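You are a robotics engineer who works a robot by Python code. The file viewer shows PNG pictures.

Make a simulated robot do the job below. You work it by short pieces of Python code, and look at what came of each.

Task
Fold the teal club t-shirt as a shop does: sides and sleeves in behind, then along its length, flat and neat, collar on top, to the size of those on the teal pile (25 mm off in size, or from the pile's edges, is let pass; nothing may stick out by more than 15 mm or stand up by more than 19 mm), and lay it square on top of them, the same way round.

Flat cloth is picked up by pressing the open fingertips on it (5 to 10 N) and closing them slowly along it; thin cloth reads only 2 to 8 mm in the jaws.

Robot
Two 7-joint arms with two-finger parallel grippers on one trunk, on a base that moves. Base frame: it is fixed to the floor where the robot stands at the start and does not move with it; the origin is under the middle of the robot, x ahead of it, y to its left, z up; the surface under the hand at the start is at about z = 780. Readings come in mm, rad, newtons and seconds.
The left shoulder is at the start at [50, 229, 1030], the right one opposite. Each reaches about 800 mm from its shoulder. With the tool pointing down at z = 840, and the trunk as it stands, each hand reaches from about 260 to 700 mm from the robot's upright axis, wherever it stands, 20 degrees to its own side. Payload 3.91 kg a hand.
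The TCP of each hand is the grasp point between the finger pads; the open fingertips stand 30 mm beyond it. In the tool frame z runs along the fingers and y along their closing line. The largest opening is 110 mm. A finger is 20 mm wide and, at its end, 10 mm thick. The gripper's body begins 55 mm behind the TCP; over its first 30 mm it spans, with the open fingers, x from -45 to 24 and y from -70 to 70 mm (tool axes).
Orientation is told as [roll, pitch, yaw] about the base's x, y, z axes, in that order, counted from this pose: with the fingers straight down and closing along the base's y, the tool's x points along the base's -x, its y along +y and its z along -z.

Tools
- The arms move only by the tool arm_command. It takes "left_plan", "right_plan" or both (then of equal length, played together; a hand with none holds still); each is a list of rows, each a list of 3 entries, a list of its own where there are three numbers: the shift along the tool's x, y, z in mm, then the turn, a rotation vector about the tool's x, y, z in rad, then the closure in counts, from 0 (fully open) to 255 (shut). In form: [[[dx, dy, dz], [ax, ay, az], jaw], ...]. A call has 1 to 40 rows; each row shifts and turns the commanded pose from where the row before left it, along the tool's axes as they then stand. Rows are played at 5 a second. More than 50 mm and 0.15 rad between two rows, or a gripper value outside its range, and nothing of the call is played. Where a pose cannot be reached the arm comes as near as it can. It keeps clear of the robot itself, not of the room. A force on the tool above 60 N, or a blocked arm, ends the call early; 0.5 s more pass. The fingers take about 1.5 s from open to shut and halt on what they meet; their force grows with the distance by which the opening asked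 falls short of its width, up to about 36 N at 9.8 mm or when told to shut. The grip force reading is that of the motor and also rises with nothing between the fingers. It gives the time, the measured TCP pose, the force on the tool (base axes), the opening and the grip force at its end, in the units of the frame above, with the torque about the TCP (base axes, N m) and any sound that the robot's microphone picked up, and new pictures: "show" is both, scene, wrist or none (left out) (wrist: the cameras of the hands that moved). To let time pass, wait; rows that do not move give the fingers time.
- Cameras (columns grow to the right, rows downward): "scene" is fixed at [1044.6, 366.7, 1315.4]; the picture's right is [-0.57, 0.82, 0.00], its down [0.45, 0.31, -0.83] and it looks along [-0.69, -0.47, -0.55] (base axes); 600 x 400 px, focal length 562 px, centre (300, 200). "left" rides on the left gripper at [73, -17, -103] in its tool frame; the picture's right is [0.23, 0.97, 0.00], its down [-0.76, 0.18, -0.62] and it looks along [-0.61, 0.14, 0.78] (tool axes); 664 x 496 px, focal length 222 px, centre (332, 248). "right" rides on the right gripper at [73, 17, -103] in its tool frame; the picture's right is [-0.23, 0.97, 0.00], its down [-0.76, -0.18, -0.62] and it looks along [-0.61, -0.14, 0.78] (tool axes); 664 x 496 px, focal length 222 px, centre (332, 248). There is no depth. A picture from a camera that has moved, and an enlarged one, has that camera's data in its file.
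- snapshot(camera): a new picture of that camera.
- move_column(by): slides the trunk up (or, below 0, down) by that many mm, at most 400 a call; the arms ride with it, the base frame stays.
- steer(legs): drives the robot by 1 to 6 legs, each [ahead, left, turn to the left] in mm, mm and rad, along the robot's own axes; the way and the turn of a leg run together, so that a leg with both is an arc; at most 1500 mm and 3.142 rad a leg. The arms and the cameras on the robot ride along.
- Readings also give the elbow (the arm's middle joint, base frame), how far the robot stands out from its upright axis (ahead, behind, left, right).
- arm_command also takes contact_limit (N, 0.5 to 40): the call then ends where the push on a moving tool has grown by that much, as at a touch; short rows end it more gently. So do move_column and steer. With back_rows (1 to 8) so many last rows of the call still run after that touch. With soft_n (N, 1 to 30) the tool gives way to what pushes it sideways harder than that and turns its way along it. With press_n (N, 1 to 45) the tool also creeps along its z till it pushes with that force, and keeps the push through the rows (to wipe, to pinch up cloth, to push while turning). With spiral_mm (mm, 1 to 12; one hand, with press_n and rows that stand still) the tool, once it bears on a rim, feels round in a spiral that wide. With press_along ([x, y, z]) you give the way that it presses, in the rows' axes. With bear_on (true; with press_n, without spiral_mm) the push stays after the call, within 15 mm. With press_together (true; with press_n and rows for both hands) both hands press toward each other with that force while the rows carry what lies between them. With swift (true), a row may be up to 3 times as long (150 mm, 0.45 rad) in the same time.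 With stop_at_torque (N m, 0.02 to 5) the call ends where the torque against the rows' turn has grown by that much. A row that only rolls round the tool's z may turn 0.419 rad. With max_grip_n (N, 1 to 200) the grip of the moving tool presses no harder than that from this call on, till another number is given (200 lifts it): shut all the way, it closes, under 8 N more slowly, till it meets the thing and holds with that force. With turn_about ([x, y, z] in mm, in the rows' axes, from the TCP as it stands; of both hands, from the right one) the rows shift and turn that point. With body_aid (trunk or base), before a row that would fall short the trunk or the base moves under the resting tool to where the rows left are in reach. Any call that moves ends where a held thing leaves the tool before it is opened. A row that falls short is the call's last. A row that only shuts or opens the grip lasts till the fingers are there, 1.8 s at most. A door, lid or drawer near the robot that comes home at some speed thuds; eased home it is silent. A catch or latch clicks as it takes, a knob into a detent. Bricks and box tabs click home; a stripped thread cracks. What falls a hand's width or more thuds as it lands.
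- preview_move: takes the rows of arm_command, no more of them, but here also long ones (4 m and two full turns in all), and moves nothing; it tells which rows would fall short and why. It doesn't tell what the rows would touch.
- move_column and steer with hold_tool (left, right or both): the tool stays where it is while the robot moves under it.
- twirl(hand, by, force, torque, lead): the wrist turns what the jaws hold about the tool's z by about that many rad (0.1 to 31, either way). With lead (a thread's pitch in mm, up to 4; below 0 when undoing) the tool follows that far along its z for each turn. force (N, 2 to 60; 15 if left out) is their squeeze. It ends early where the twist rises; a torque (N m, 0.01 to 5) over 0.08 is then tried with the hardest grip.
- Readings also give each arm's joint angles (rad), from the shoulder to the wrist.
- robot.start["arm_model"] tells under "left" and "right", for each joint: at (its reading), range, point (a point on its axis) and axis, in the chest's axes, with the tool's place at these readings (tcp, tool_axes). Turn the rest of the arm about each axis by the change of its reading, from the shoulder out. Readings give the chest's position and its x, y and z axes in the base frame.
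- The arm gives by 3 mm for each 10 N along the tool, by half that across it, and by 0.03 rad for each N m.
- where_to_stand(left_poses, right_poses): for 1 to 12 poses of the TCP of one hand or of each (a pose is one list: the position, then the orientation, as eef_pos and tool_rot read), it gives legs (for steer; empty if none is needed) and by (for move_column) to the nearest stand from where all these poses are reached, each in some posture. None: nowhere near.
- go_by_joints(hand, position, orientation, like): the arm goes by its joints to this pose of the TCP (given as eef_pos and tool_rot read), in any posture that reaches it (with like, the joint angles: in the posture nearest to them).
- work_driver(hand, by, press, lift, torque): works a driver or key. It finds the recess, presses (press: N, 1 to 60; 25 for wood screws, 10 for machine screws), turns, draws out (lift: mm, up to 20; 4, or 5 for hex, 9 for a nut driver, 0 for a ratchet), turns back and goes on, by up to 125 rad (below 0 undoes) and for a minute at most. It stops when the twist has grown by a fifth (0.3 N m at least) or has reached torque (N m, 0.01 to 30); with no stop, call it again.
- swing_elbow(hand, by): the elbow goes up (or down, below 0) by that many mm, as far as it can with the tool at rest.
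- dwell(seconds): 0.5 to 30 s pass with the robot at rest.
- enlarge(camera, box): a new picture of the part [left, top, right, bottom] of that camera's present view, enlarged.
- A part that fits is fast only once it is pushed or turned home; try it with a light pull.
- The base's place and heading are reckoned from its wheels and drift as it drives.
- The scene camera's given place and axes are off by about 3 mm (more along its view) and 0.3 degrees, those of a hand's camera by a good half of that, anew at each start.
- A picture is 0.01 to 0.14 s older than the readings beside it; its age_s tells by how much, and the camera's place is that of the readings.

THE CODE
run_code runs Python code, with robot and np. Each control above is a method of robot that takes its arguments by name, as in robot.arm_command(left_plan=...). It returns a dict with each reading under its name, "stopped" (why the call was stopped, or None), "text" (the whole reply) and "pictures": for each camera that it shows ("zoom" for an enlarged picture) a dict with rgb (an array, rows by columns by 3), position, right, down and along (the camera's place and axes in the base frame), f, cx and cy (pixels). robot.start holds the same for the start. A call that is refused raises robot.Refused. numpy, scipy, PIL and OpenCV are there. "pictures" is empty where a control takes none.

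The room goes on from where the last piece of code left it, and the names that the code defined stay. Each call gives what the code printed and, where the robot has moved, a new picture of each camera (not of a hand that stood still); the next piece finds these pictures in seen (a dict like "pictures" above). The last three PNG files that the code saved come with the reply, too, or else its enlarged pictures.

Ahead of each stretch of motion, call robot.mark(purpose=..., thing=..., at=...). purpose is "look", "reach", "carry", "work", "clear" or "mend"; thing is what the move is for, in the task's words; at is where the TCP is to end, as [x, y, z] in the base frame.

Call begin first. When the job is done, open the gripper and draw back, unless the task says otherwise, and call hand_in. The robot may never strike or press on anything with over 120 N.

Request:
begin()

```text
The code runs in /workdir/runs/start0.
clock: 0.0
left_eef_pos: [393.3, 145.0, 1106.4]
left_tool_rot: [-0.002, 0.004, 0.005]
left_wrist_force: [0.0, 0.0, 0.0]
left_torque: [0.0, 0.0, 0.0]
left_grip_width: 110.0
left_finger_force: 0.1
left_joint angles: [2.506, 0.574, -1.95, 1.651, -0.799, 1.705, -2.161]
left_elbow: [215.8, 381.9, 1243.1]
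right_eef_pos: [391.1, -146.7, 1012.5]
right_tool_rot: [0.002, 0.01, 0.002]
right_wrist_force: [0.0, 0.0, 0.0]
right_torque: [0.0, 0.0, 0.0]
right_grip_width: 110.0
right_finger_force: 0.2
right_joint angles: [2.091, 0.707, -1.637, 1.878, -1.1, 1.71, -1.951]
right_elbow: [265.9, -415.0, 1152.0]
trunk travel left (down, up): [-250.0, 253.0]
robot x, y, heading: [1.3, 0.3, 0.001]
stands out: [440.0, 300.0, 450.0, 480.0]
chest position: [-0.1, -0.3, 1030.0]
chest axes: [[1.0, 0.0, 0.0], [0.0, 1.0, 0.0], [0.0, 0.0, 1.0]]
at 0 s; pictures: scene, right, left
```

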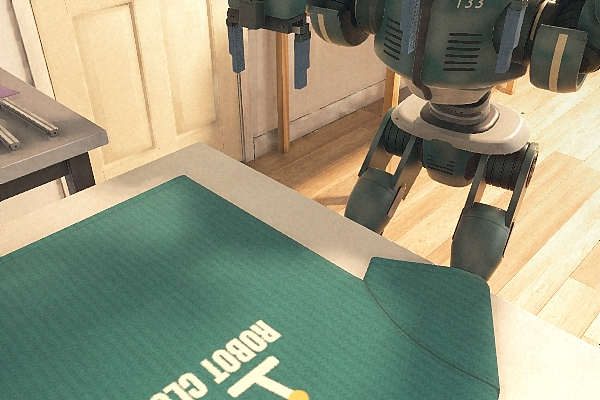

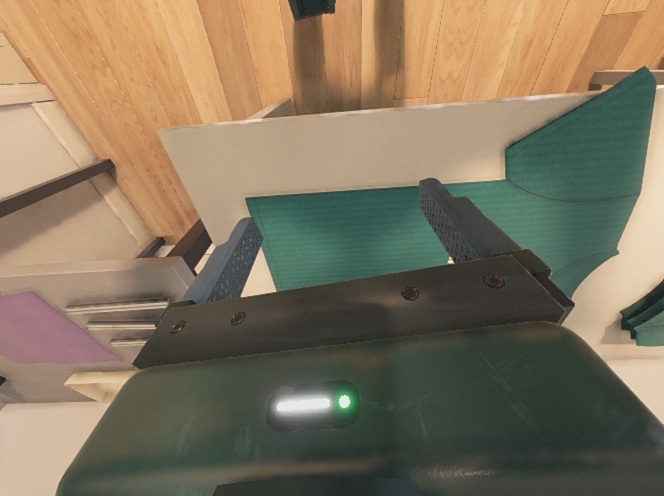

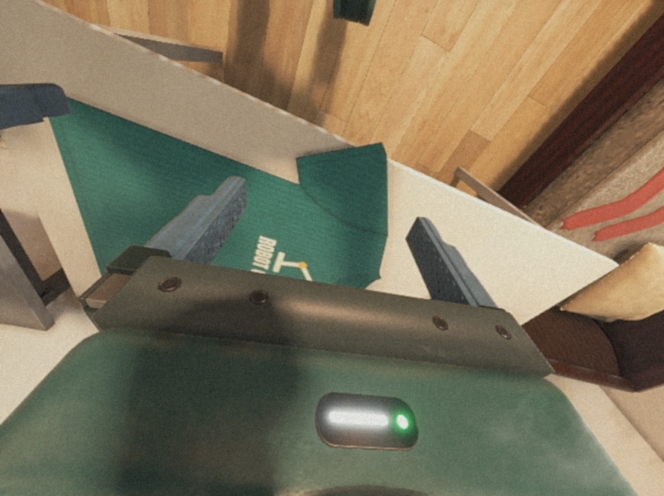

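```python
import numpy as np, json
from PIL import Image
S=robot.start
print(S.keys())
for k,v in S.items():
    if k not in('pictures','text'): print(k, v)
for c,p in S['pictures'].items():
    print(c,{k:v for k,v in p.items() if k!='rgb'})
    Image.fromarray(p['rgb']).resize((p['rgb'].shape[1]*2,p['rgb'].shape[0]*2),Image.LANCZOS).save(f's_{c}.png')
```

```text
dict_keys(['stopped', 'text', 'clock', 'left_eef_pos', 'left_tool_rot', 'left_wrist_force', 'left_torque', 'left_grip_width', 'left_finger_force', 'left_joint angles', 'left_elbow', 'right_eef_pos', 'right_tool_rot', 'right_wrist_force', 'right_torque', 'right_grip_width', 'right_finger_force', 'right_joint angles', 'right_elbow', 'trunk travel left (down, up)', 'robot x, y, heading', 'stands out', 'chest position', 'chest axes', 'pictures', 'arm_model'])
stopped None
clock 0.0
left_eef_pos [393.3, 145.0, 1106.4]
left_tool_rot [-0.002, 0.004, 0.005]
left_wrist_force [0.0, 0.0, 0.0]
left_torque [0.0, 0.0, 0.0]
left_grip_width 110.0
left_finger_force 0.1
left_joint angles [2.506, 0.574, -1.95, 1.651, -0.799, 1.705, -2.161]
left_elbow [215.8, 381.9, 1243.1]
right_eef_pos [391.1, -146.7, 1012.5]
right_tool_rot [0.002, 0.01, 0.002]
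right_wrist_force [0.0, 0.0, 0.0]
right_torque [0.0, 0.0, 0.0]
right_grip_width 110.0
right_finger_force 0.2
right_joint angles [2.091, 0.707, -1.637, 1.878, -1.1, 1.71, -1.951]
right_elbow [265.9, -415.0, 1152.0]
trunk travel left (down, up) [-250.0, 253.0]
robot x, y, heading [1.3, 0.3, 0.001]
stands out [440.0, 300.0, 450.0, 480.0]
chest position [-0.1, -0.3, 1030.0]
chest axes [[1.0, 0.0, 0.0], [0.0, 1.0, 0.0], [0.0, 0.0, 1.0]]
arm_model {'left': {'at': [2.50594, 0.57474, -1.94901, 1.65073, -0.80006, 1.70501, -2.16002], 'range': [[-1.15192, 2.96706], [-0.40143, 2.56563], [-2.56563, 2.56563], [0.03491, 2.51327], [-2.86234, 2.86234], [-2.00713, 2.00713], [-3.00197, 3.00197]], 'point': [[50.0, 164.6, 0.0], [50.0, 229.0, 0.0], [96.3, 279.6, 62.8], [216.4, 381.9, 213.1], [280.6, 312.7, 239.6], [393.9, 145.2, 266.7], [393.7, 145.2, 211.7]], 'axis': [[0.0, -1.0, 0.0], [-0.8047, 0.0, 0.5937], [-0.4984, -0.5436, -0.6754], [0.6286, 0.3099, -0.7133], [-0.5554, 0.8209, -0.1327], [0.8285, 0.56, -0.0033], [0.0034, 0.0009, 1.0]], 'slides': [False, False, False, False, False, False, False], 'tcp': [393.3, 145.1, 76.7], 'tool_axes': [[-1.0, -0.0051, 0.0034], [-0.0051, 1.0, -0.0009], [-0.0034, -0.0009, -1.0]]}, 'right': {'at': [2.0916, 0.70668, -1.63729, 1.8778, -1.09991, 1.71095, -1.95198], 'range': [[-1.15192, 2.96706], [-0.40143, 2.56563], [-2.56563, 2.56563], [0.03491, 2.51327], [-2.86234, 2.86234], [-2.00713, 2.00713], [-3.00197, 3.00197]], 'point': [[50.0, -164.6, 0.0], [50.0, -229.0, 0.0], [111.4, -289.4, 35.2], [266.4, -415.1, 122.6], [317.9, -334.6, 144.6], [392.9, -147.0, 172.8], [392.4, -146.9, 117.8]], 'axis': [[0.0, -1.0, 0.0], [0.4975, 0.0, -0.8675], [0.6597, -0.6493, 0.3784], [-0.459, 0.0506, 0.887], [0.3678, 0.9196, 0.1379], [-0.9289, 0.3701, 0.0097], [-0.0097, 0.0019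, -1.0]], 'slides': [False, False, False, False, False, False, False], 'tcp': [391.1, -146.6, -17.2], 'tool_axes': [[-1.0, -0.002, 0.0097], [-0.002, 1.0, 0.0019], [-0.0097, 0.0019, -1.0]]}}
scene {'position': array([1044.6,  366.7, 1315.4]), 'right': array([-0.5674,  0.8234,  0.    ]), 'down': array([ 0.4536,  0.3126, -0.8346]), 'along': array([-0.6872, -0.4736, -0.5509]), 'f': 562.0, 'cx': 300.0, 'cy': 200.0, 'age_s': 0.097}
right {'position': array([ 320.5, -130.6, 1116.7]), 'right': array([ 0.2258,  0.9742, -0.0016]), 'down': array([ 0.7684, -0.177 ,  0.6149]), 'along': array([ 0.5987, -0.1401, -0.7887]), 'f': 222.2, 'cx': 332.0, 'cy': 248.0, 'age_s': 0.024}
left {'position': array([ 321.2,  128. , 1210.2]), 'right': array([-2.314e-01,  9.729e-01, -8.000e-04]), 'down': array([0.7636, 0.1822, 0.6195]), 'along': array([ 0.6028,  0.1428, -0.785 ]), 'f': 222.2, 'cx': 332.0, 'cy': 248.0, 'age_s': 0.031}
at 0 s; pictures: s_scene.png, s_right.png, s_left.png
```

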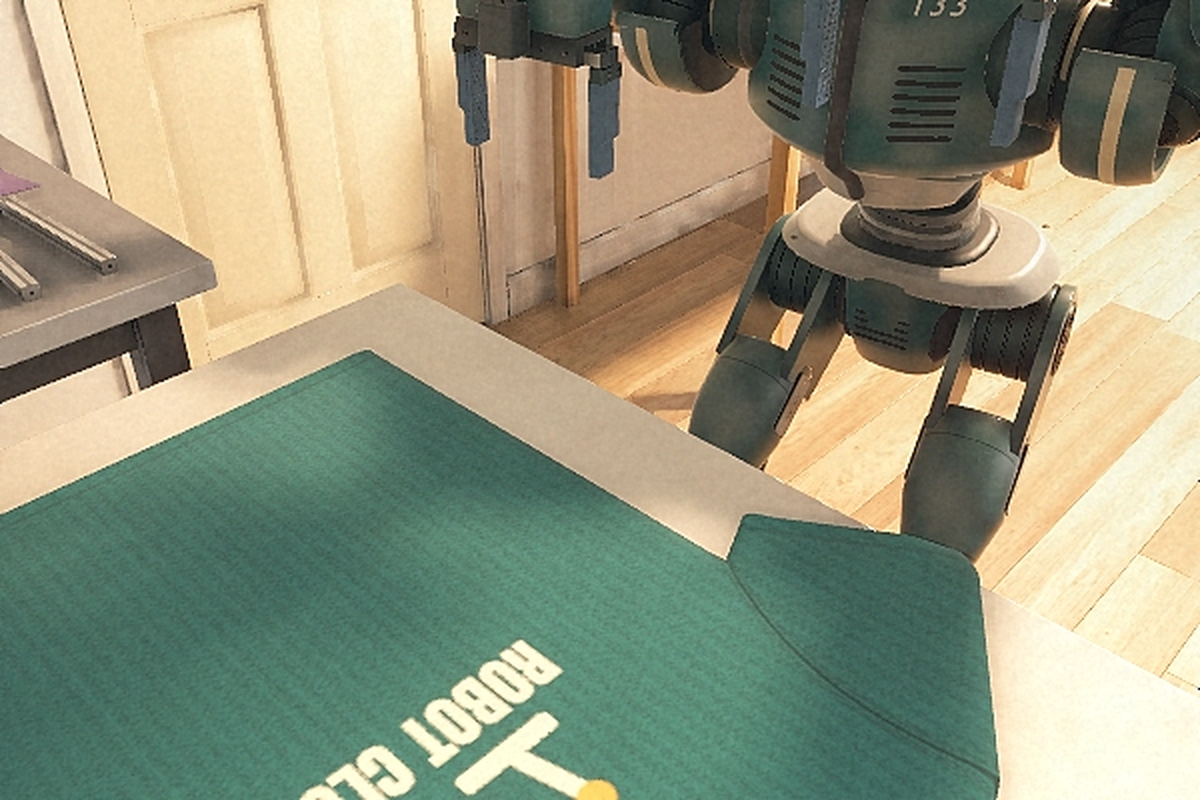

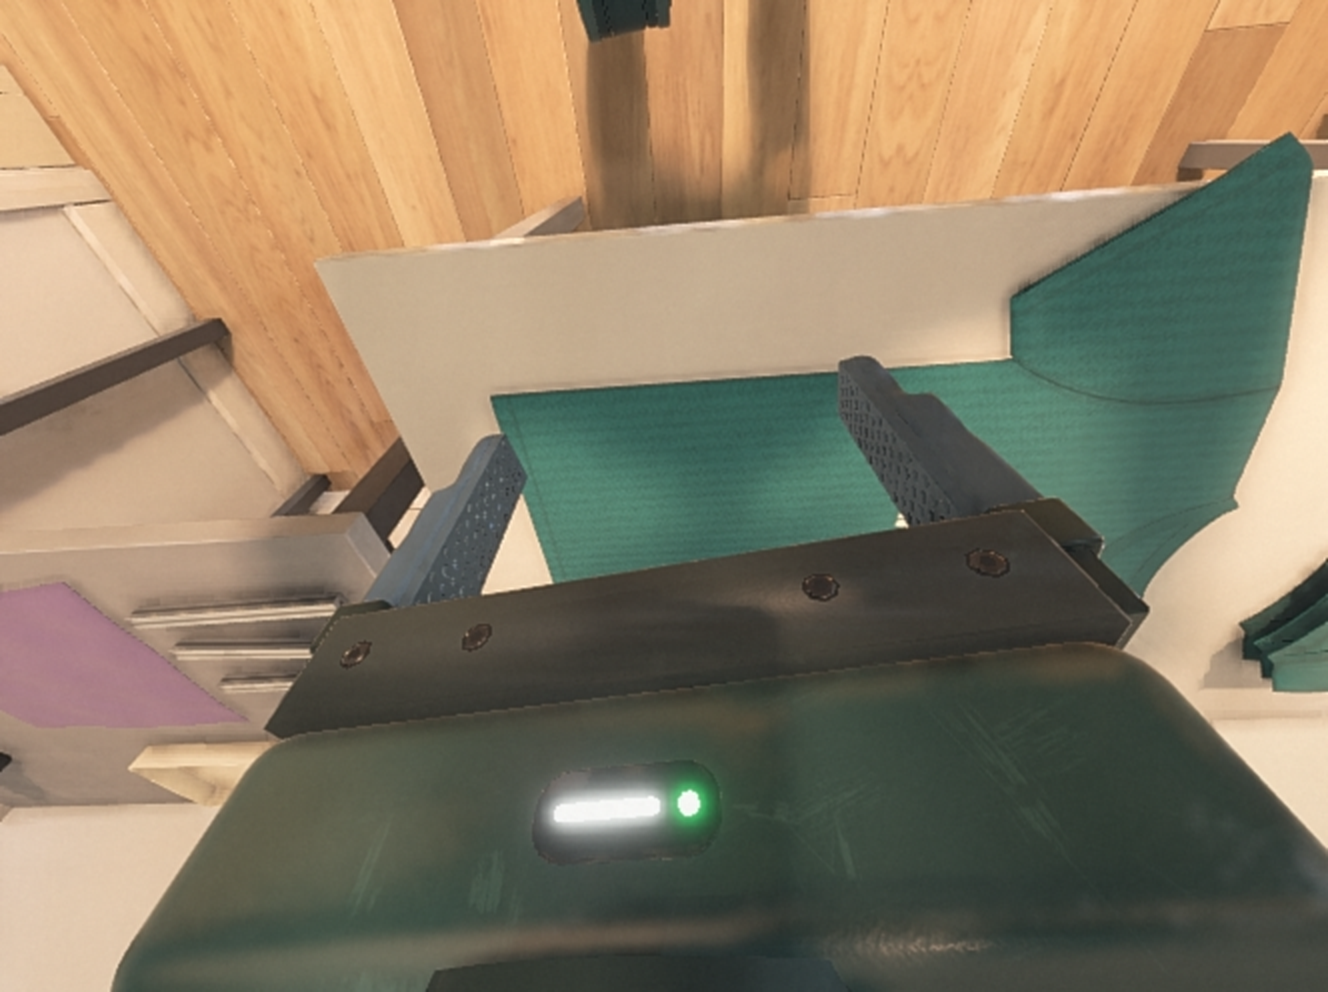

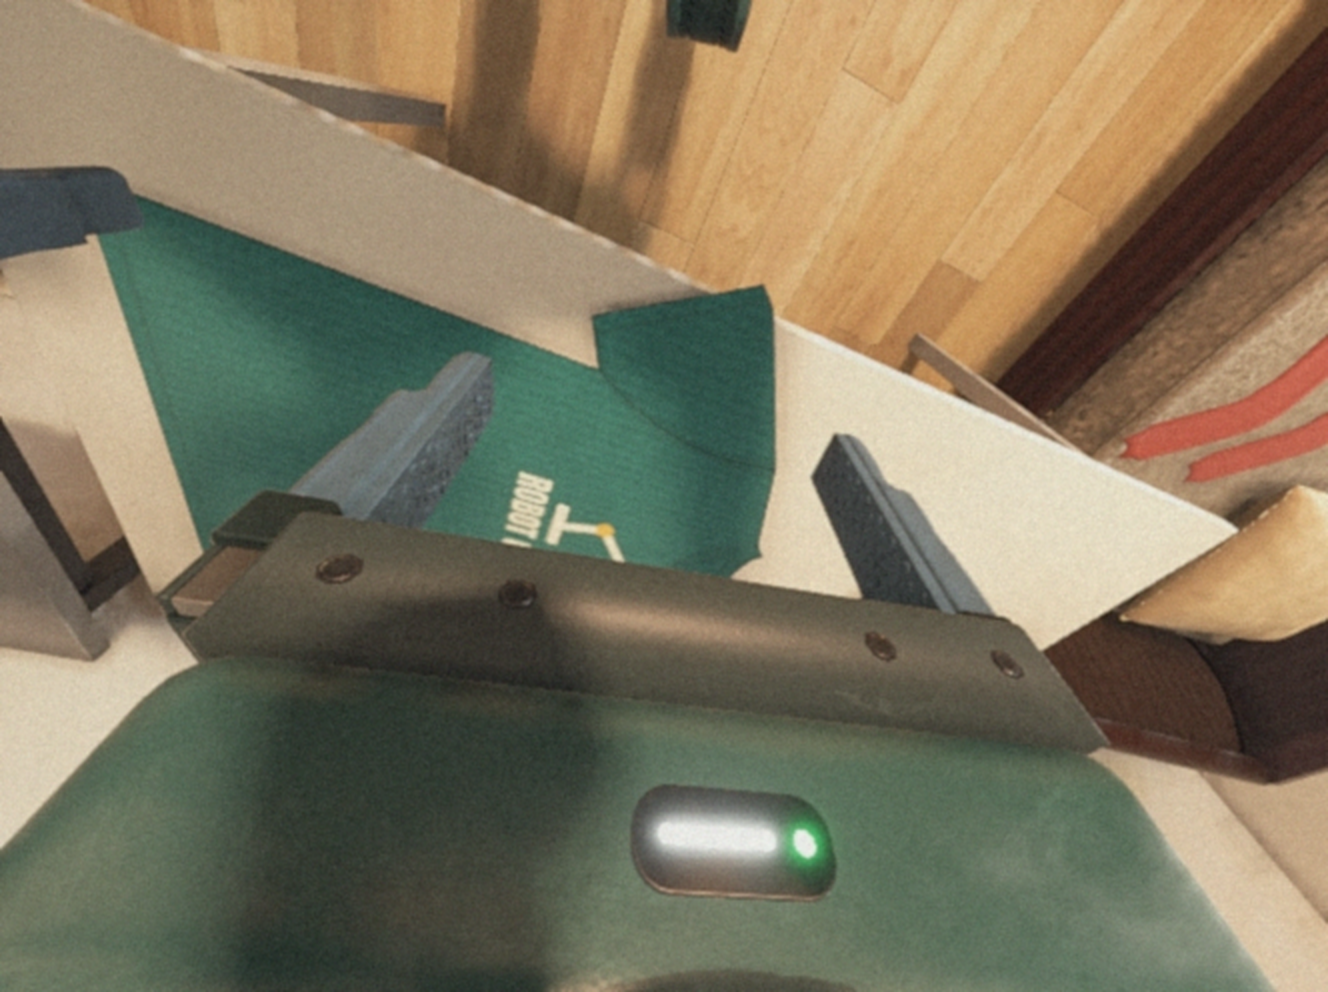

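```python
import cv2
from scipy.spatial.transform import Rotation as Rot
from PIL import ImageDraw
def ray(p,u,v):
    return p['along']+p['right']*(u-p['cx'])/p['f']+p['down']*(v-p['cy'])/p['f']
def hit(p,u,v,z=780):
    d=ray(p,u,v); t=(z-p['position'][2])/d[2]; return p['position']+t*d
def proj(p,X):
    d=np.asarray(X,float)-p['position']; a=d@p['along']
    return p['cx']+p['f']*(d@p['right'])/a, p['cy']+p['f']*(d@p['down'])/a, a
def ortho(p,z=780,xr=(150,1150),yr=(-600,900),s=1.0,grid=100,name=None,raw=False):
    # picture: up = +x , left = +y
    xs=np.arange(xr[1],xr[0],-1/s); ys=np.arange(yr[1],yr[0],-1/s)
    Y,X=np.meshgrid(ys,xs); P=np.stack([X,Y,np.full_like(X,z)],-1)
    u,v,a=proj(p,P); u[a<=1]=-9; v[a<=1]=-9
    im=cv2.remap(p['rgb'],(u-0.5).astype('f'),(v-0.5).astype('f'),cv2.INTER_CUBIC)
    if raw: return im
    I=Image.fromarray(im); D=ImageDraw.Draw(I,'RGBA')
    if grid:
      for x in range(int(np.ceil(xr[0]/grid))*grid,int(xr[1])+1,grid):
        r=(xr[1]-x)*s; D.line([(0,r),(I.width,r)],fill=(255,255,0,70)); D.text((2,r-11),str(x),fill=(255,0,0,255))
      for y in range(int(np.ceil(yr[0]/grid))*grid,int(yr[1])+1,grid):
        c=(yr[1]-y)*s; D.line([(c,0),(c,I.height)],fill=(255,255,0,70)); D.text((c+2,2),str(y),fill=(255,0,0,255))
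    if name: I.save(name)
    return I
for c,p in S['pictures'].items(): ortho(p,name=f'o_{c}.png',s=0.9)
```

```text
at 0 s; pictures: o_scene.png, o_right.png, o_left.png
```

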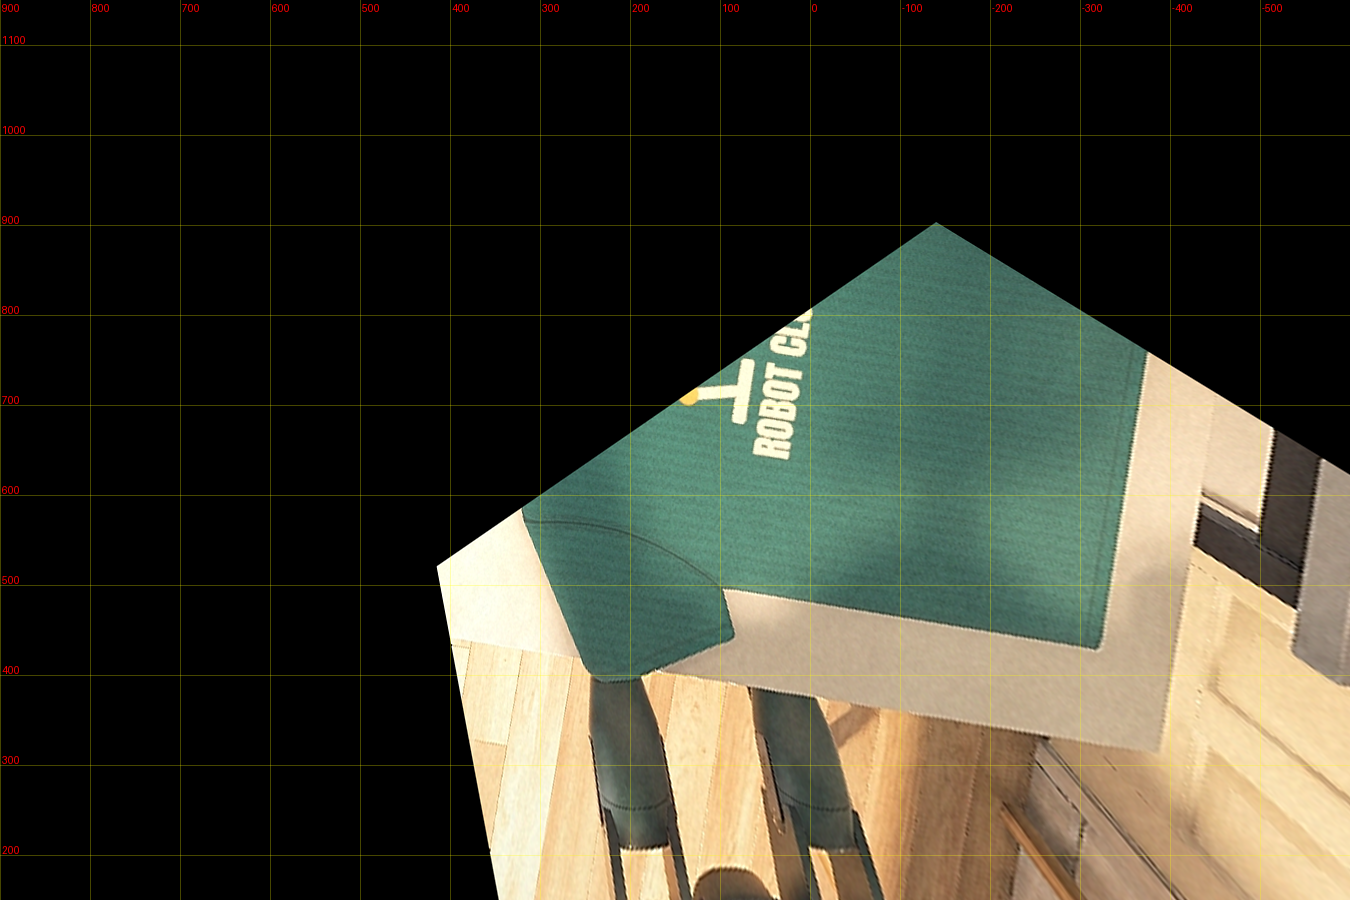

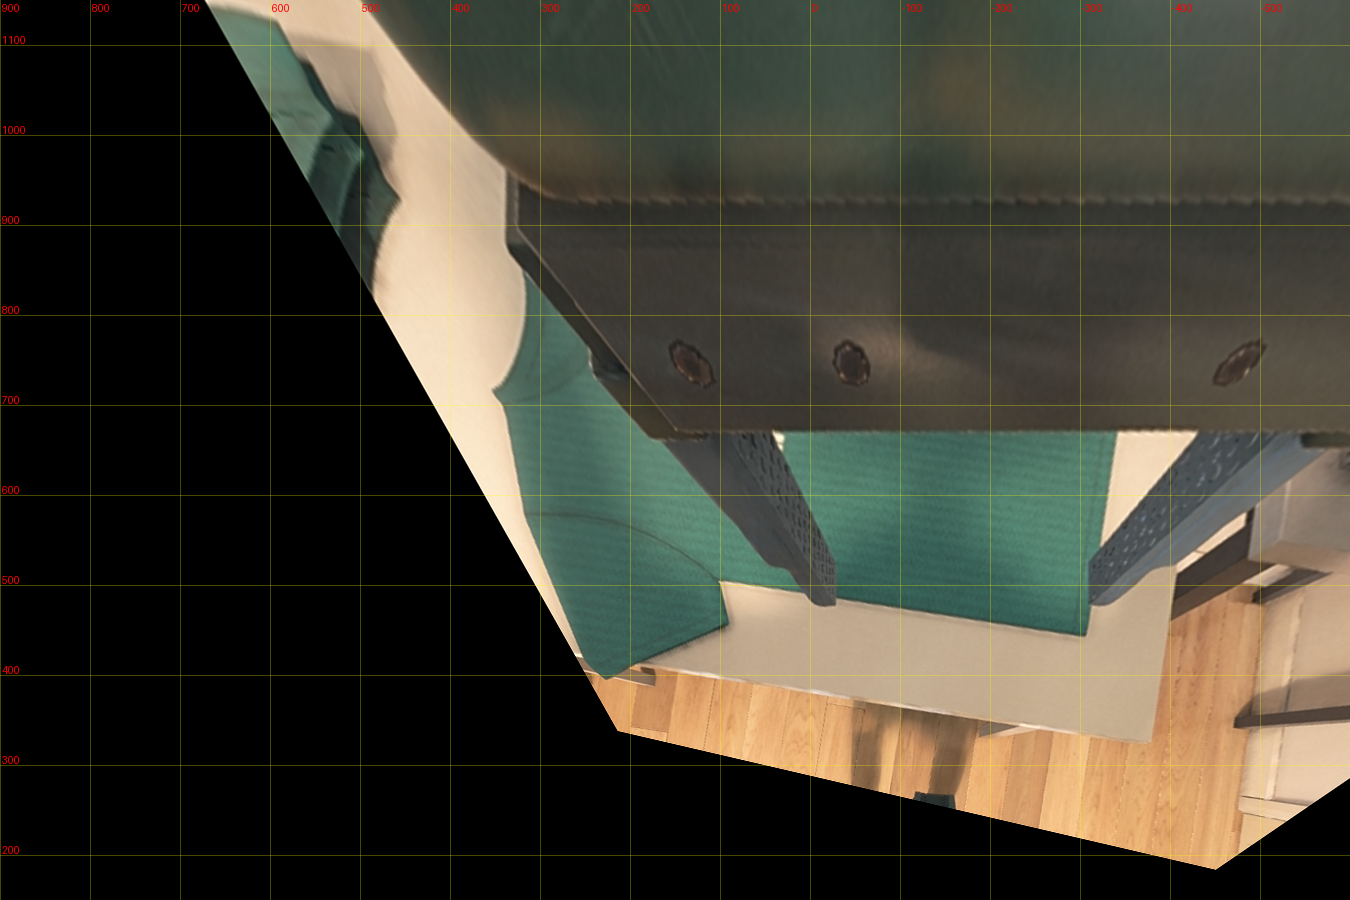

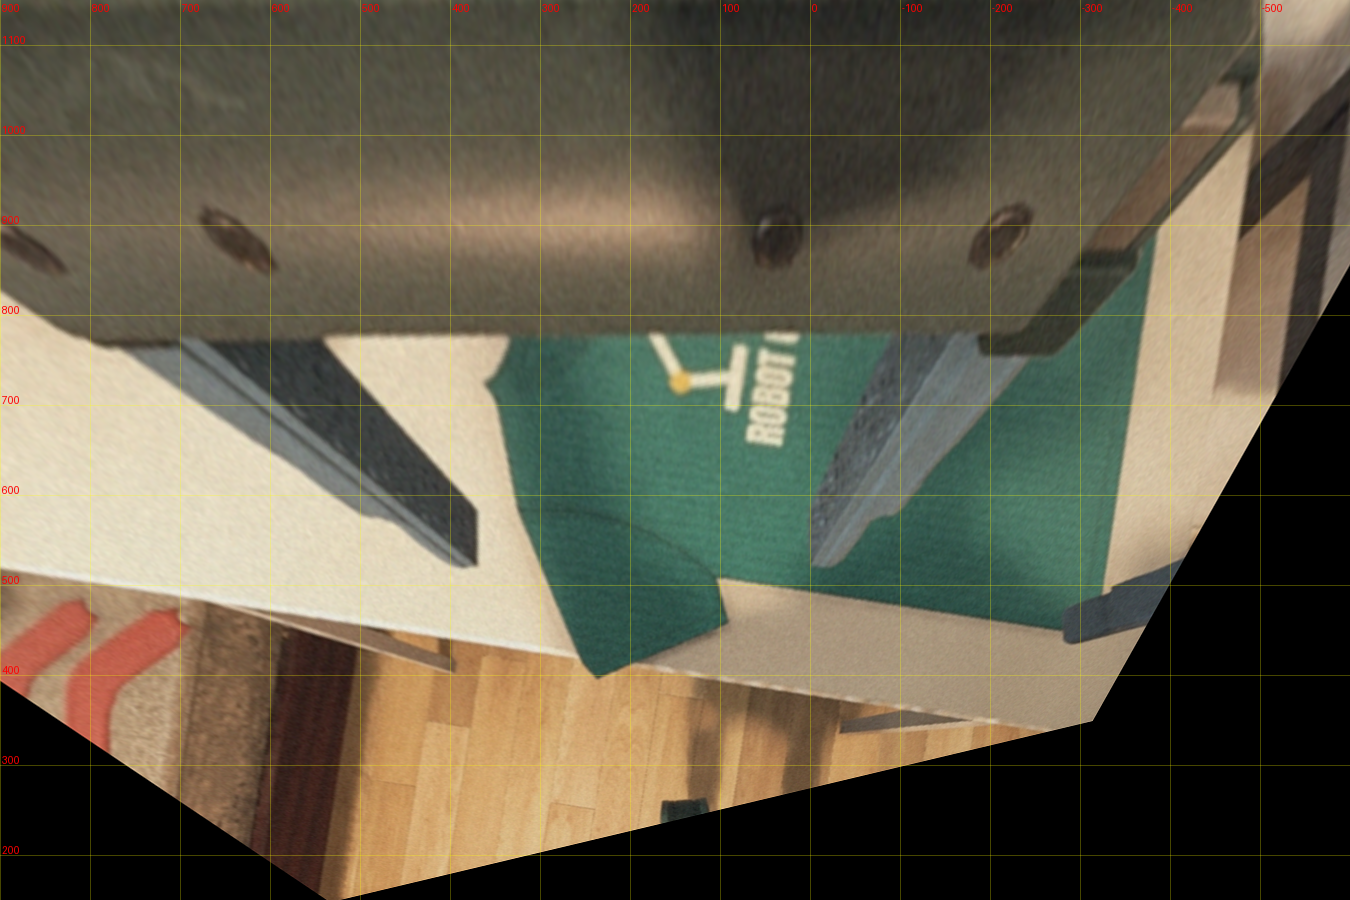

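```python
R0=np.diag([-1.,1,-1])
def RM(rpy): return Rot.from_euler('xyz',rpy).as_matrix()@R0
def RPY(R): return Rot.from_matrix(R@R0.T).as_euler('xyz')
st=dict(S); jaw={'left':0,'right':0}
def upd(r):
    for k,v in r.items():
        if k not in('pictures',): st[k]=v
    return r
def pose(h): return np.array(st[h+'_eef_pos'],float), RM(st[h+'_tool_rot'])
def rows_from(h,poses,start=None):
    p,R=start or pose(h); rows=[]
    for (q,Q,j) in poses:
        d=R.T@(np.asarray(q,float)-p); a=Rot.from_matrix(R.T@Q).as_rotvec()
        rows.append([[float(x) for x in d],[float(x) for x in a],int(round(j))]); p,R=np.asarray(q,float),Q
    return rows
def seg(p,R,j,q,Q,k,n):
    rv=Rot.from_matrix(R.T@Q).as_rotvec(); out=[]
    for i in range(1,n+1):
        t=i/n; out.append((p+(np.asarray(q,float)-p)*t, R@Rot.from_rotvec(rv*t).as_matrix(), j+(k-j)*t))
    return out
def nseg(p,R,q,Q,step=40,ang=0.12):
    return int(max(1,np.ceil(np.linalg.norm(np.asarray(q,float)-p)/step),np.ceil(np.linalg.norm(Rot.from_matrix(R.T@Q).as_rotvec())/ang)))
def build(W,step=40,ang=0.12):
    # W: {hand:[(pos,R,jaw),...]} equal numbers of waypoints
    cur={h:(*pose(h),jaw[h]) for h in W}; out={h:[] for h in W}
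    for i in range(len(next(iter(W.values())))):
        n=max(nseg(cur[h][0],cur[h][1],W[h][i][0],W[h][i][1],step,ang) for h in W)
        for h in W:
            out[h]+=seg(*cur[h],*W[h][i],n); cur[h]=(np.asarray(W[h][i][0],float),W[h][i][1],W[h][i][2])
    return out
def show(r):
    print('stopped',r['stopped'],'t',r.get('clock'))
    for h in('left','right'):
        print(h,st[h+'_eef_pos'],st[h+'_tool_rot'],'F',st[h+'_wrist_force'],'w',st[h+'_grip_width'],'gf',st[h+'_finger_force'],'elb',st[h+'_elbow'])
def play(P,**kw):
    plans={h+'_plan':rows_from(h,P[h]) for h in P}
    r=upd(robot.arm_command(**plans,**kw))
    for h in P: jaw[h]=P[h][-1][2]
    show(r); return r
def prev(P):
    r=robot.preview_move(**{h+'_plan':rows_from(h,P[h]) for h in P}); print(r['text']); return r
P=build({'left':[([470,300,1270],RM([0,-0.6,0]),0)]})
prev(P)
```

```text
every row is in reach
at 0 s; pictures: scene
```

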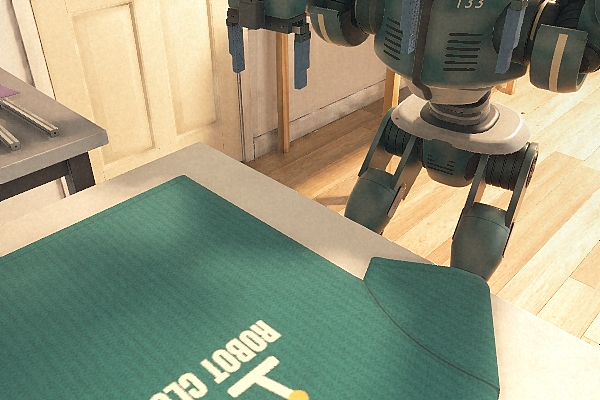

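```python
robot.mark(purpose="look",thing="teal pile and t-shirt",at=[500,300,1260])
r=play(build({'left':[([500,300,1260],RM([0,-0.65,0]),0)]}),show='wrist')
L1=r['pictures']['left']
ortho(L1,z=785,xr=(250,1450),yr=(-600,1100),s=0.8,name='o1.png')
Image.fromarray(L1['rgb']).resize((1328,992),Image.LANCZOS).save('l1.png')
```

```text
stopped None t 1.9
left [500.2, 300.9, 1260.4] [0.002, -0.646, -0.002] F [-0.1, -1.5, -0.7] w 110.0 gf 0.0 elb [176.1, 424.1, 1235.9]
right [391.2, -146.8, 1012.5] [0.002, 0.009, 0.002] F [-0.2, 0.0, 0.0] w 110.0 gf 0.1 elb [265.9, -415.0, 1152.0]
at 2 s; pictures: scene, left, o1.png, l1.png
```

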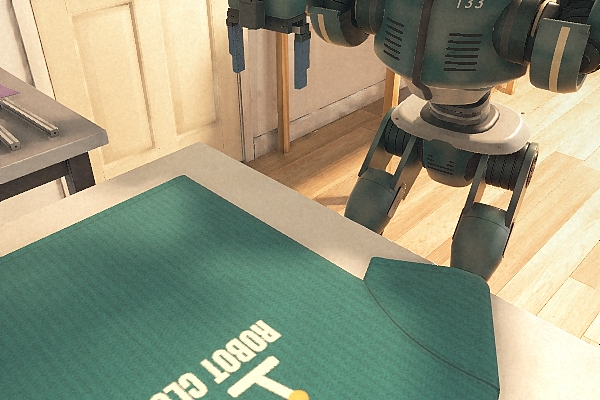

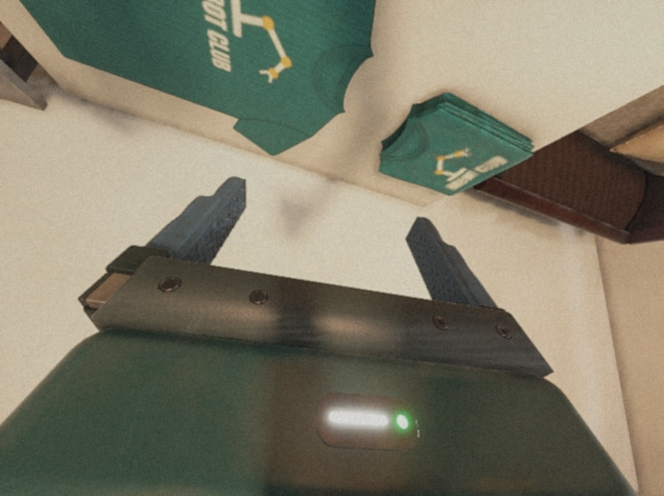

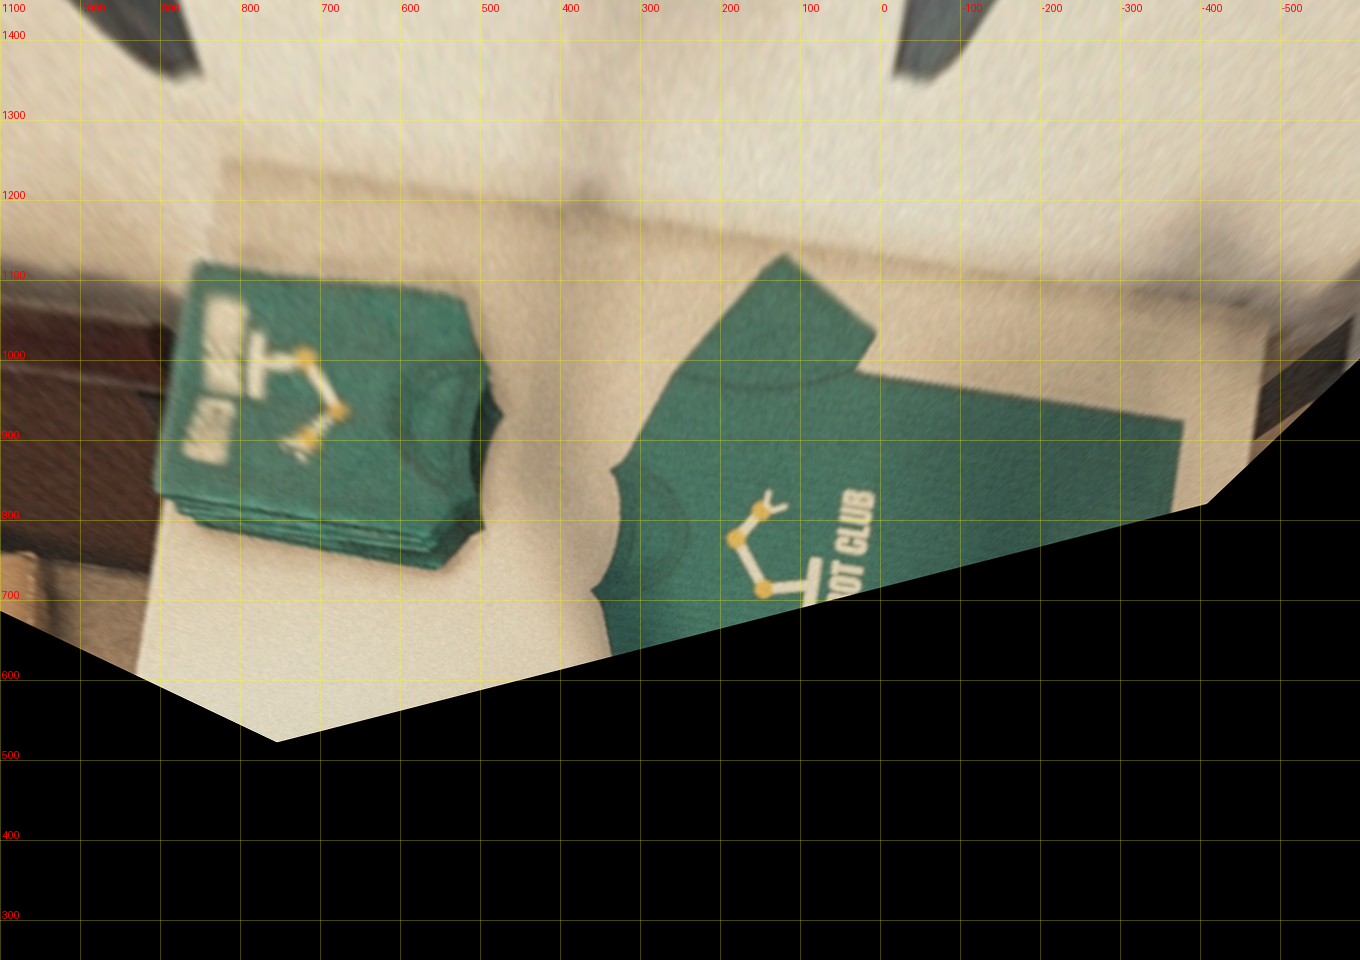

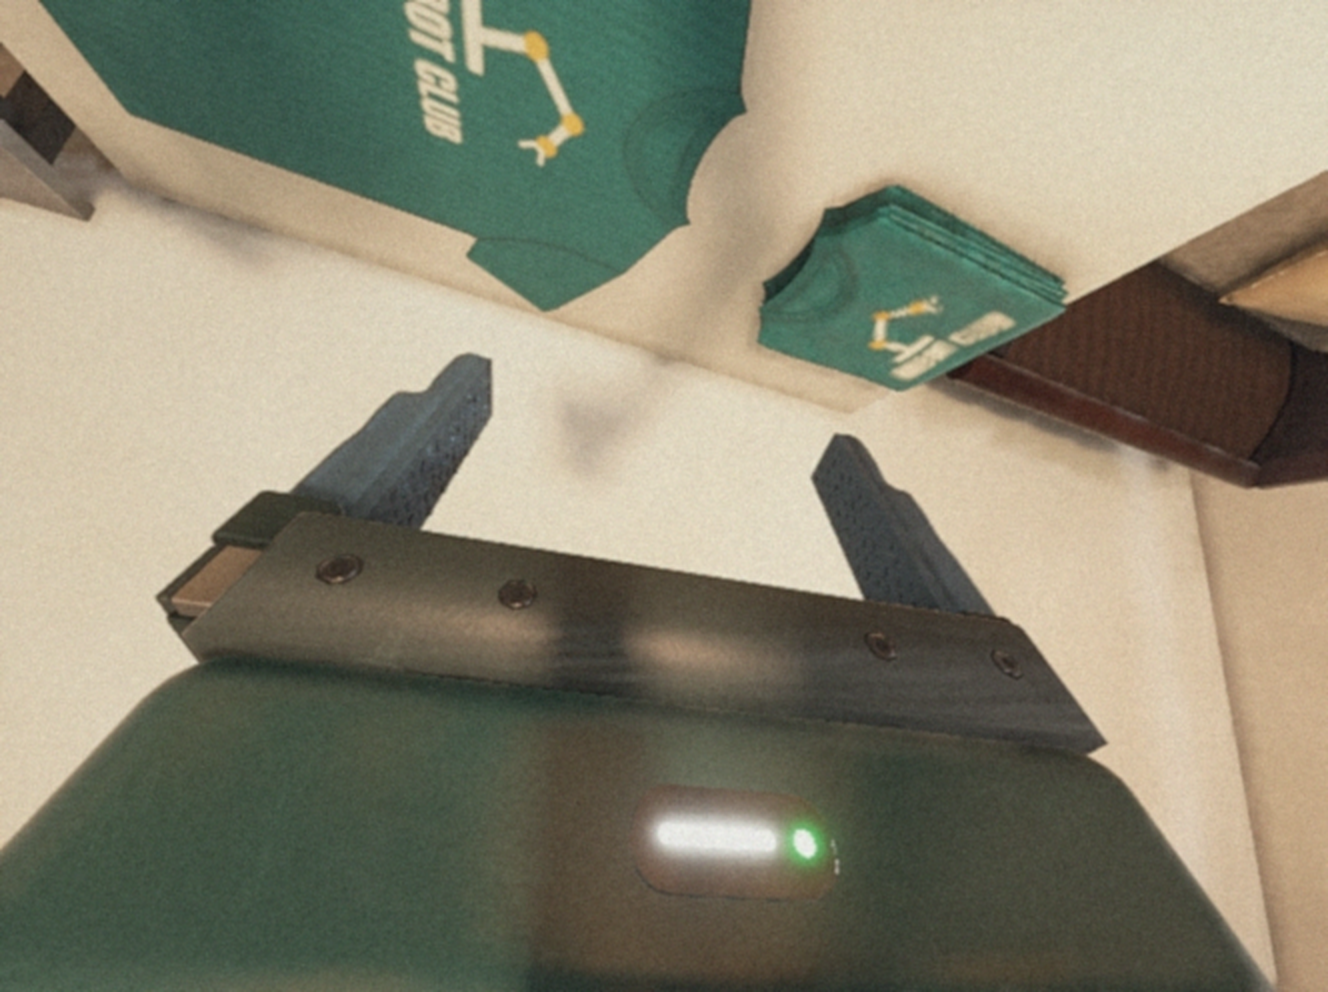

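```python
z1=robot.enlarge(camera='left',box=[370,80,546,212])['pictures']['zoom']
print({k:v for k,v in z1.items() if k!='rgb'},z1['rgb'].shape)
z2=robot.enlarge(camera='left',box=[180,0,400,165])['pictures']['zoom']
z3=robot.enlarge(camera='left',box=[0,0,220,165])['pictures']['zoom']
for n,z in(('z1',z1),('z2',z2),('z3',z3)): Image.fromarray(z['rgb']).resize((z['rgb'].shape[1]*2,z['rgb'].shape[0]*2),Image.LANCZOS).save(n+'.png')
```

```text
{'position': array([ 380.3,  284. , 1299.7]), 'right': array([-0.1804,  0.9742, -0.1358]), 'down': array([0.2351, 0.1768, 0.9558]), 'along': array([ 0.955 ,  0.1406, -0.2609]), 'f': 834.9, 'cx': -141.5, 'cy': 631.3, 'age_s': 0.026} (496, 664, 3)
at 2 s; pictures: z1.png, z2.png, z3.png
```

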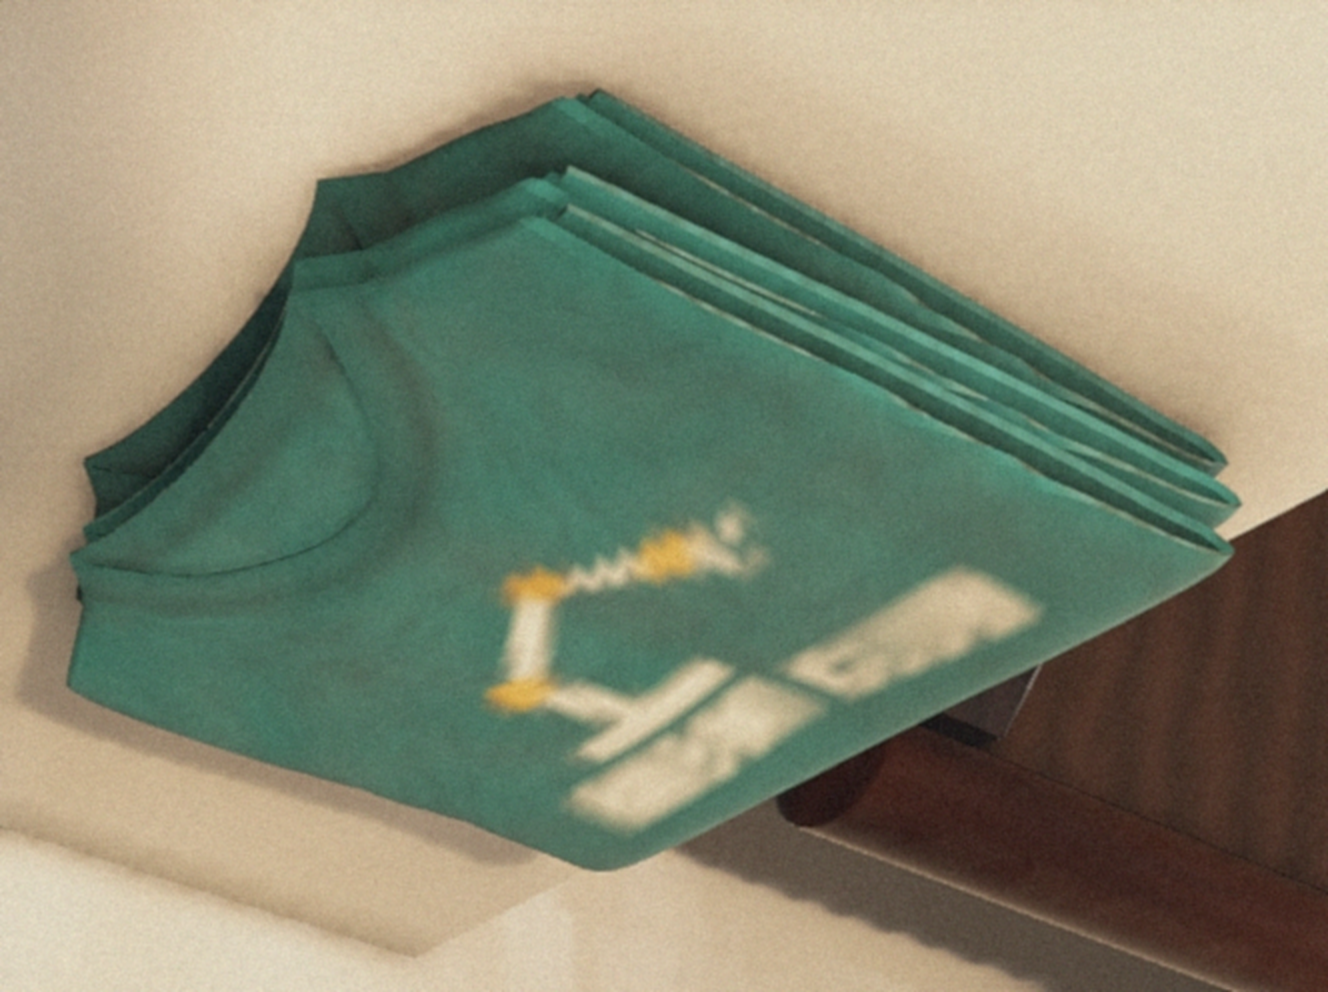

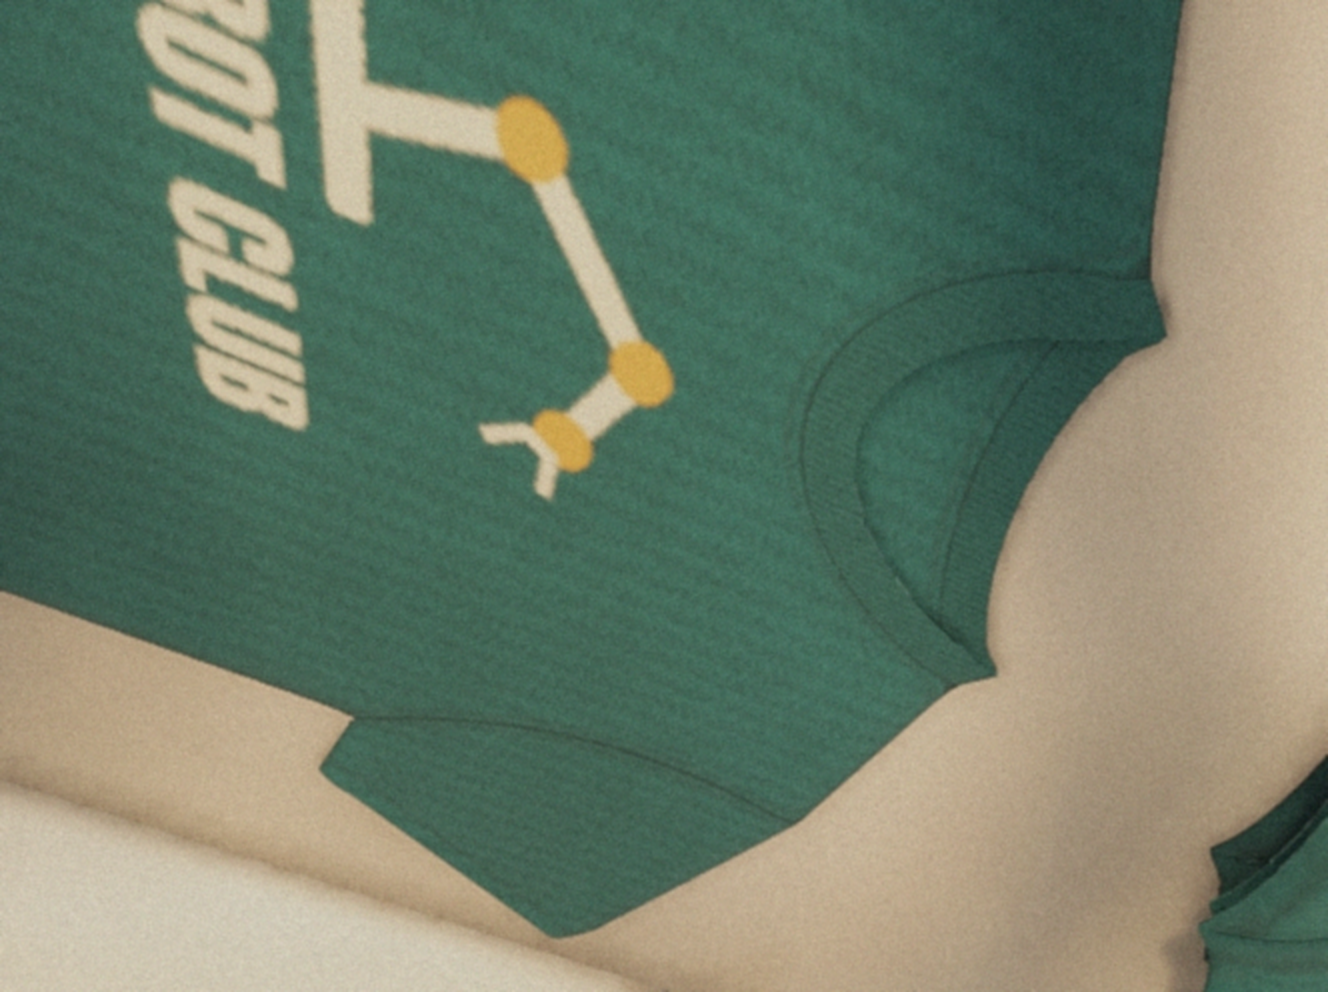

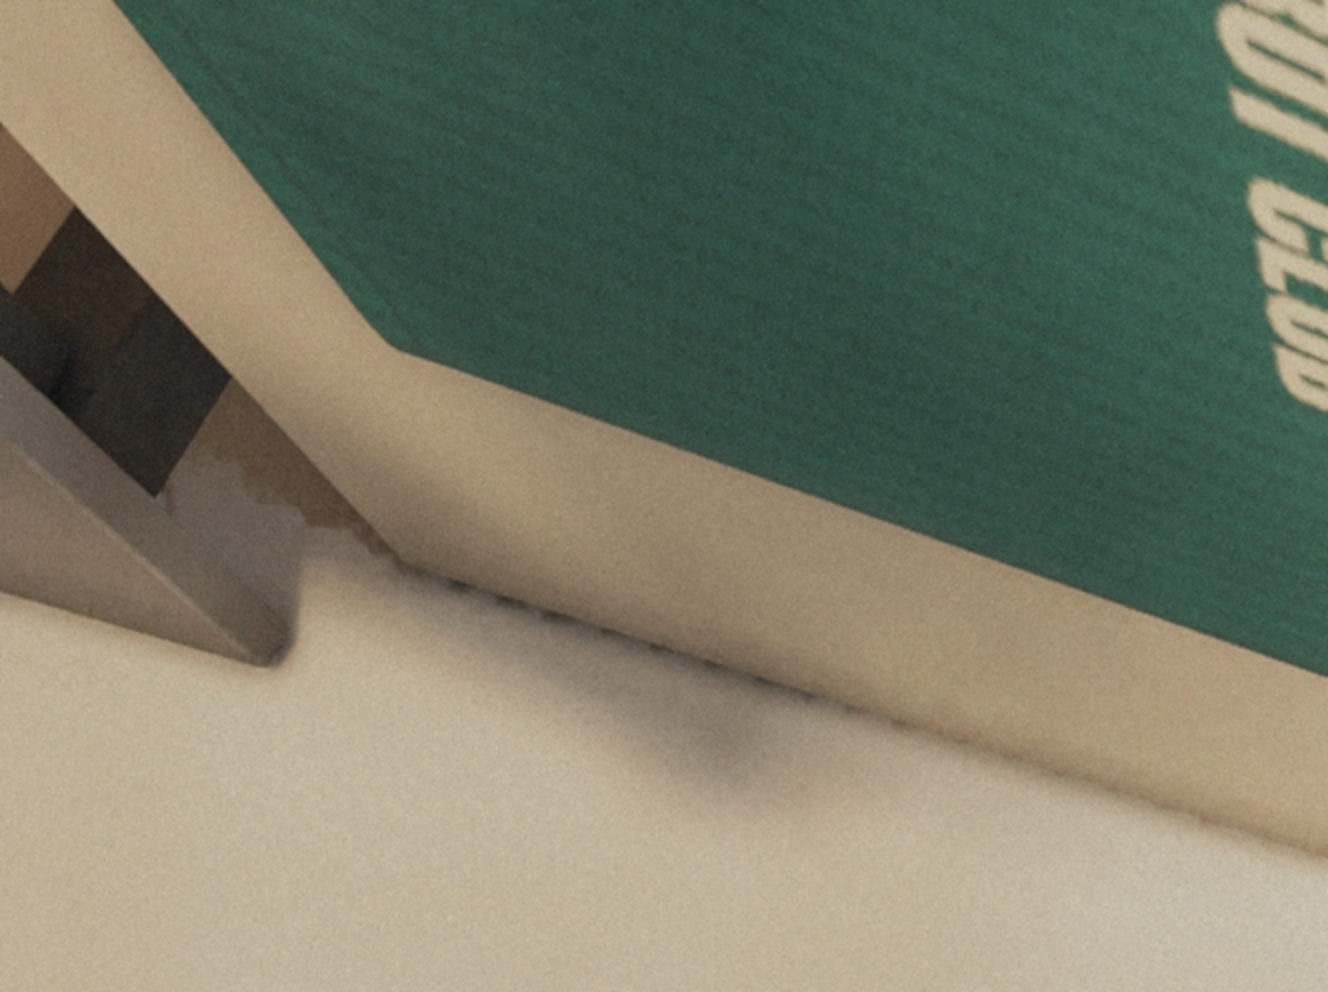

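```python
def tri(obs):
    A=np.zeros((3,3));b=np.zeros(3)
    for p,u,v in obs:
        d=ray(p,u,v); d/=np.linalg.norm(d); M=np.eye(3)-np.outer(d,d); A+=M; b+=M@p['position']
    X=np.linalg.solve(A,b); return X.round(1),[round(float(np.linalg.norm(np.cross(X-p['position'],ray(p,u,v)/np.linalg.norm(ray(p,u,v))))),1) for p,u,v in obs]
Sc,Ri,Le=[S['pictures'][k] for k in('scene','right','left')]
print('table corner',tri([(Sc,399/2,283/2),(Ri,315/2,262/2)]))
print('hem corner',tri([(Sc,368/2,349/2),(Ri,491/2,396/2)]))
print('armpit',tri([(Sc,726/2,559/2),(Ri,1012/2,358/2),(Le,600/2,368/2)]))
print('sleeve c',tri([(Sc,744/2,514/2),(Ri,1011/2,298/2),(Le,594/2,317/2)]))
print('shoulder seam',tri([(Sc,999/2,778/2),(Ri,1281/2,385/2),(Le,775/2,468/2)]))
print('collar tip',tri([(z2,1166/2,335/2),(Ri,1238/2,506/2),(Le,761/2,556/2)]))
print('yellow',tri([(z2,532/2,138/2),(Le,605/2,530/2),(Sc,596/2,793/2)]))
zr=robot.enlarge(camera='right',box=[576,270,664,358])['pictures']['zoom']
Image.fromarray(zr['rgb']).resize((zr['rgb'].shape[1]*2,zr['rgb'].shape[0]*2),Image.LANCZOS).save('zr.png')
for n,(u,v) in dict(tcorner_far_left=(413,957)).items(): print(n,hit(z1,u/2,v/2,783))
print(hit(z3,405/2,565/2,783), hit(Le,1238/2,528/2,783), hit(Ri,315/2,262/2,783))
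```

```text
table corner (array([ 326.2, -372.8,  788.2]), [1.9, 1.9])
hem corner (array([ 441. , -302.2,  790.6]), [2.7, 2.7])
armpit (array([503.3, 102.1, 785.6]), [2.4, 3.2, 4.2])
sleeve c (array([455.3,  89.7, 787.9]), [2.5, 3.5, 4.3])
shoulder seam (array([576.3, 318.3, 783.8]), [1.7, 3.6, 3.2])
collar tip (array([723.2, 363.4, 773.6]), [3.3, 1.3, 4.3])
yellow (array([714.8, 142.5, 788.2]), [5.1, 2.1, 5.3])
tcorner_far_left [1258.32042501  823.65313761  783.        ]
[1063.29468071 -490.83199566  783.        ] [527.99481156 941.89171088 783.        ] [ 325.53596441 -374.4340704   783.        ]
at 2 s; pictures: zr.png
```

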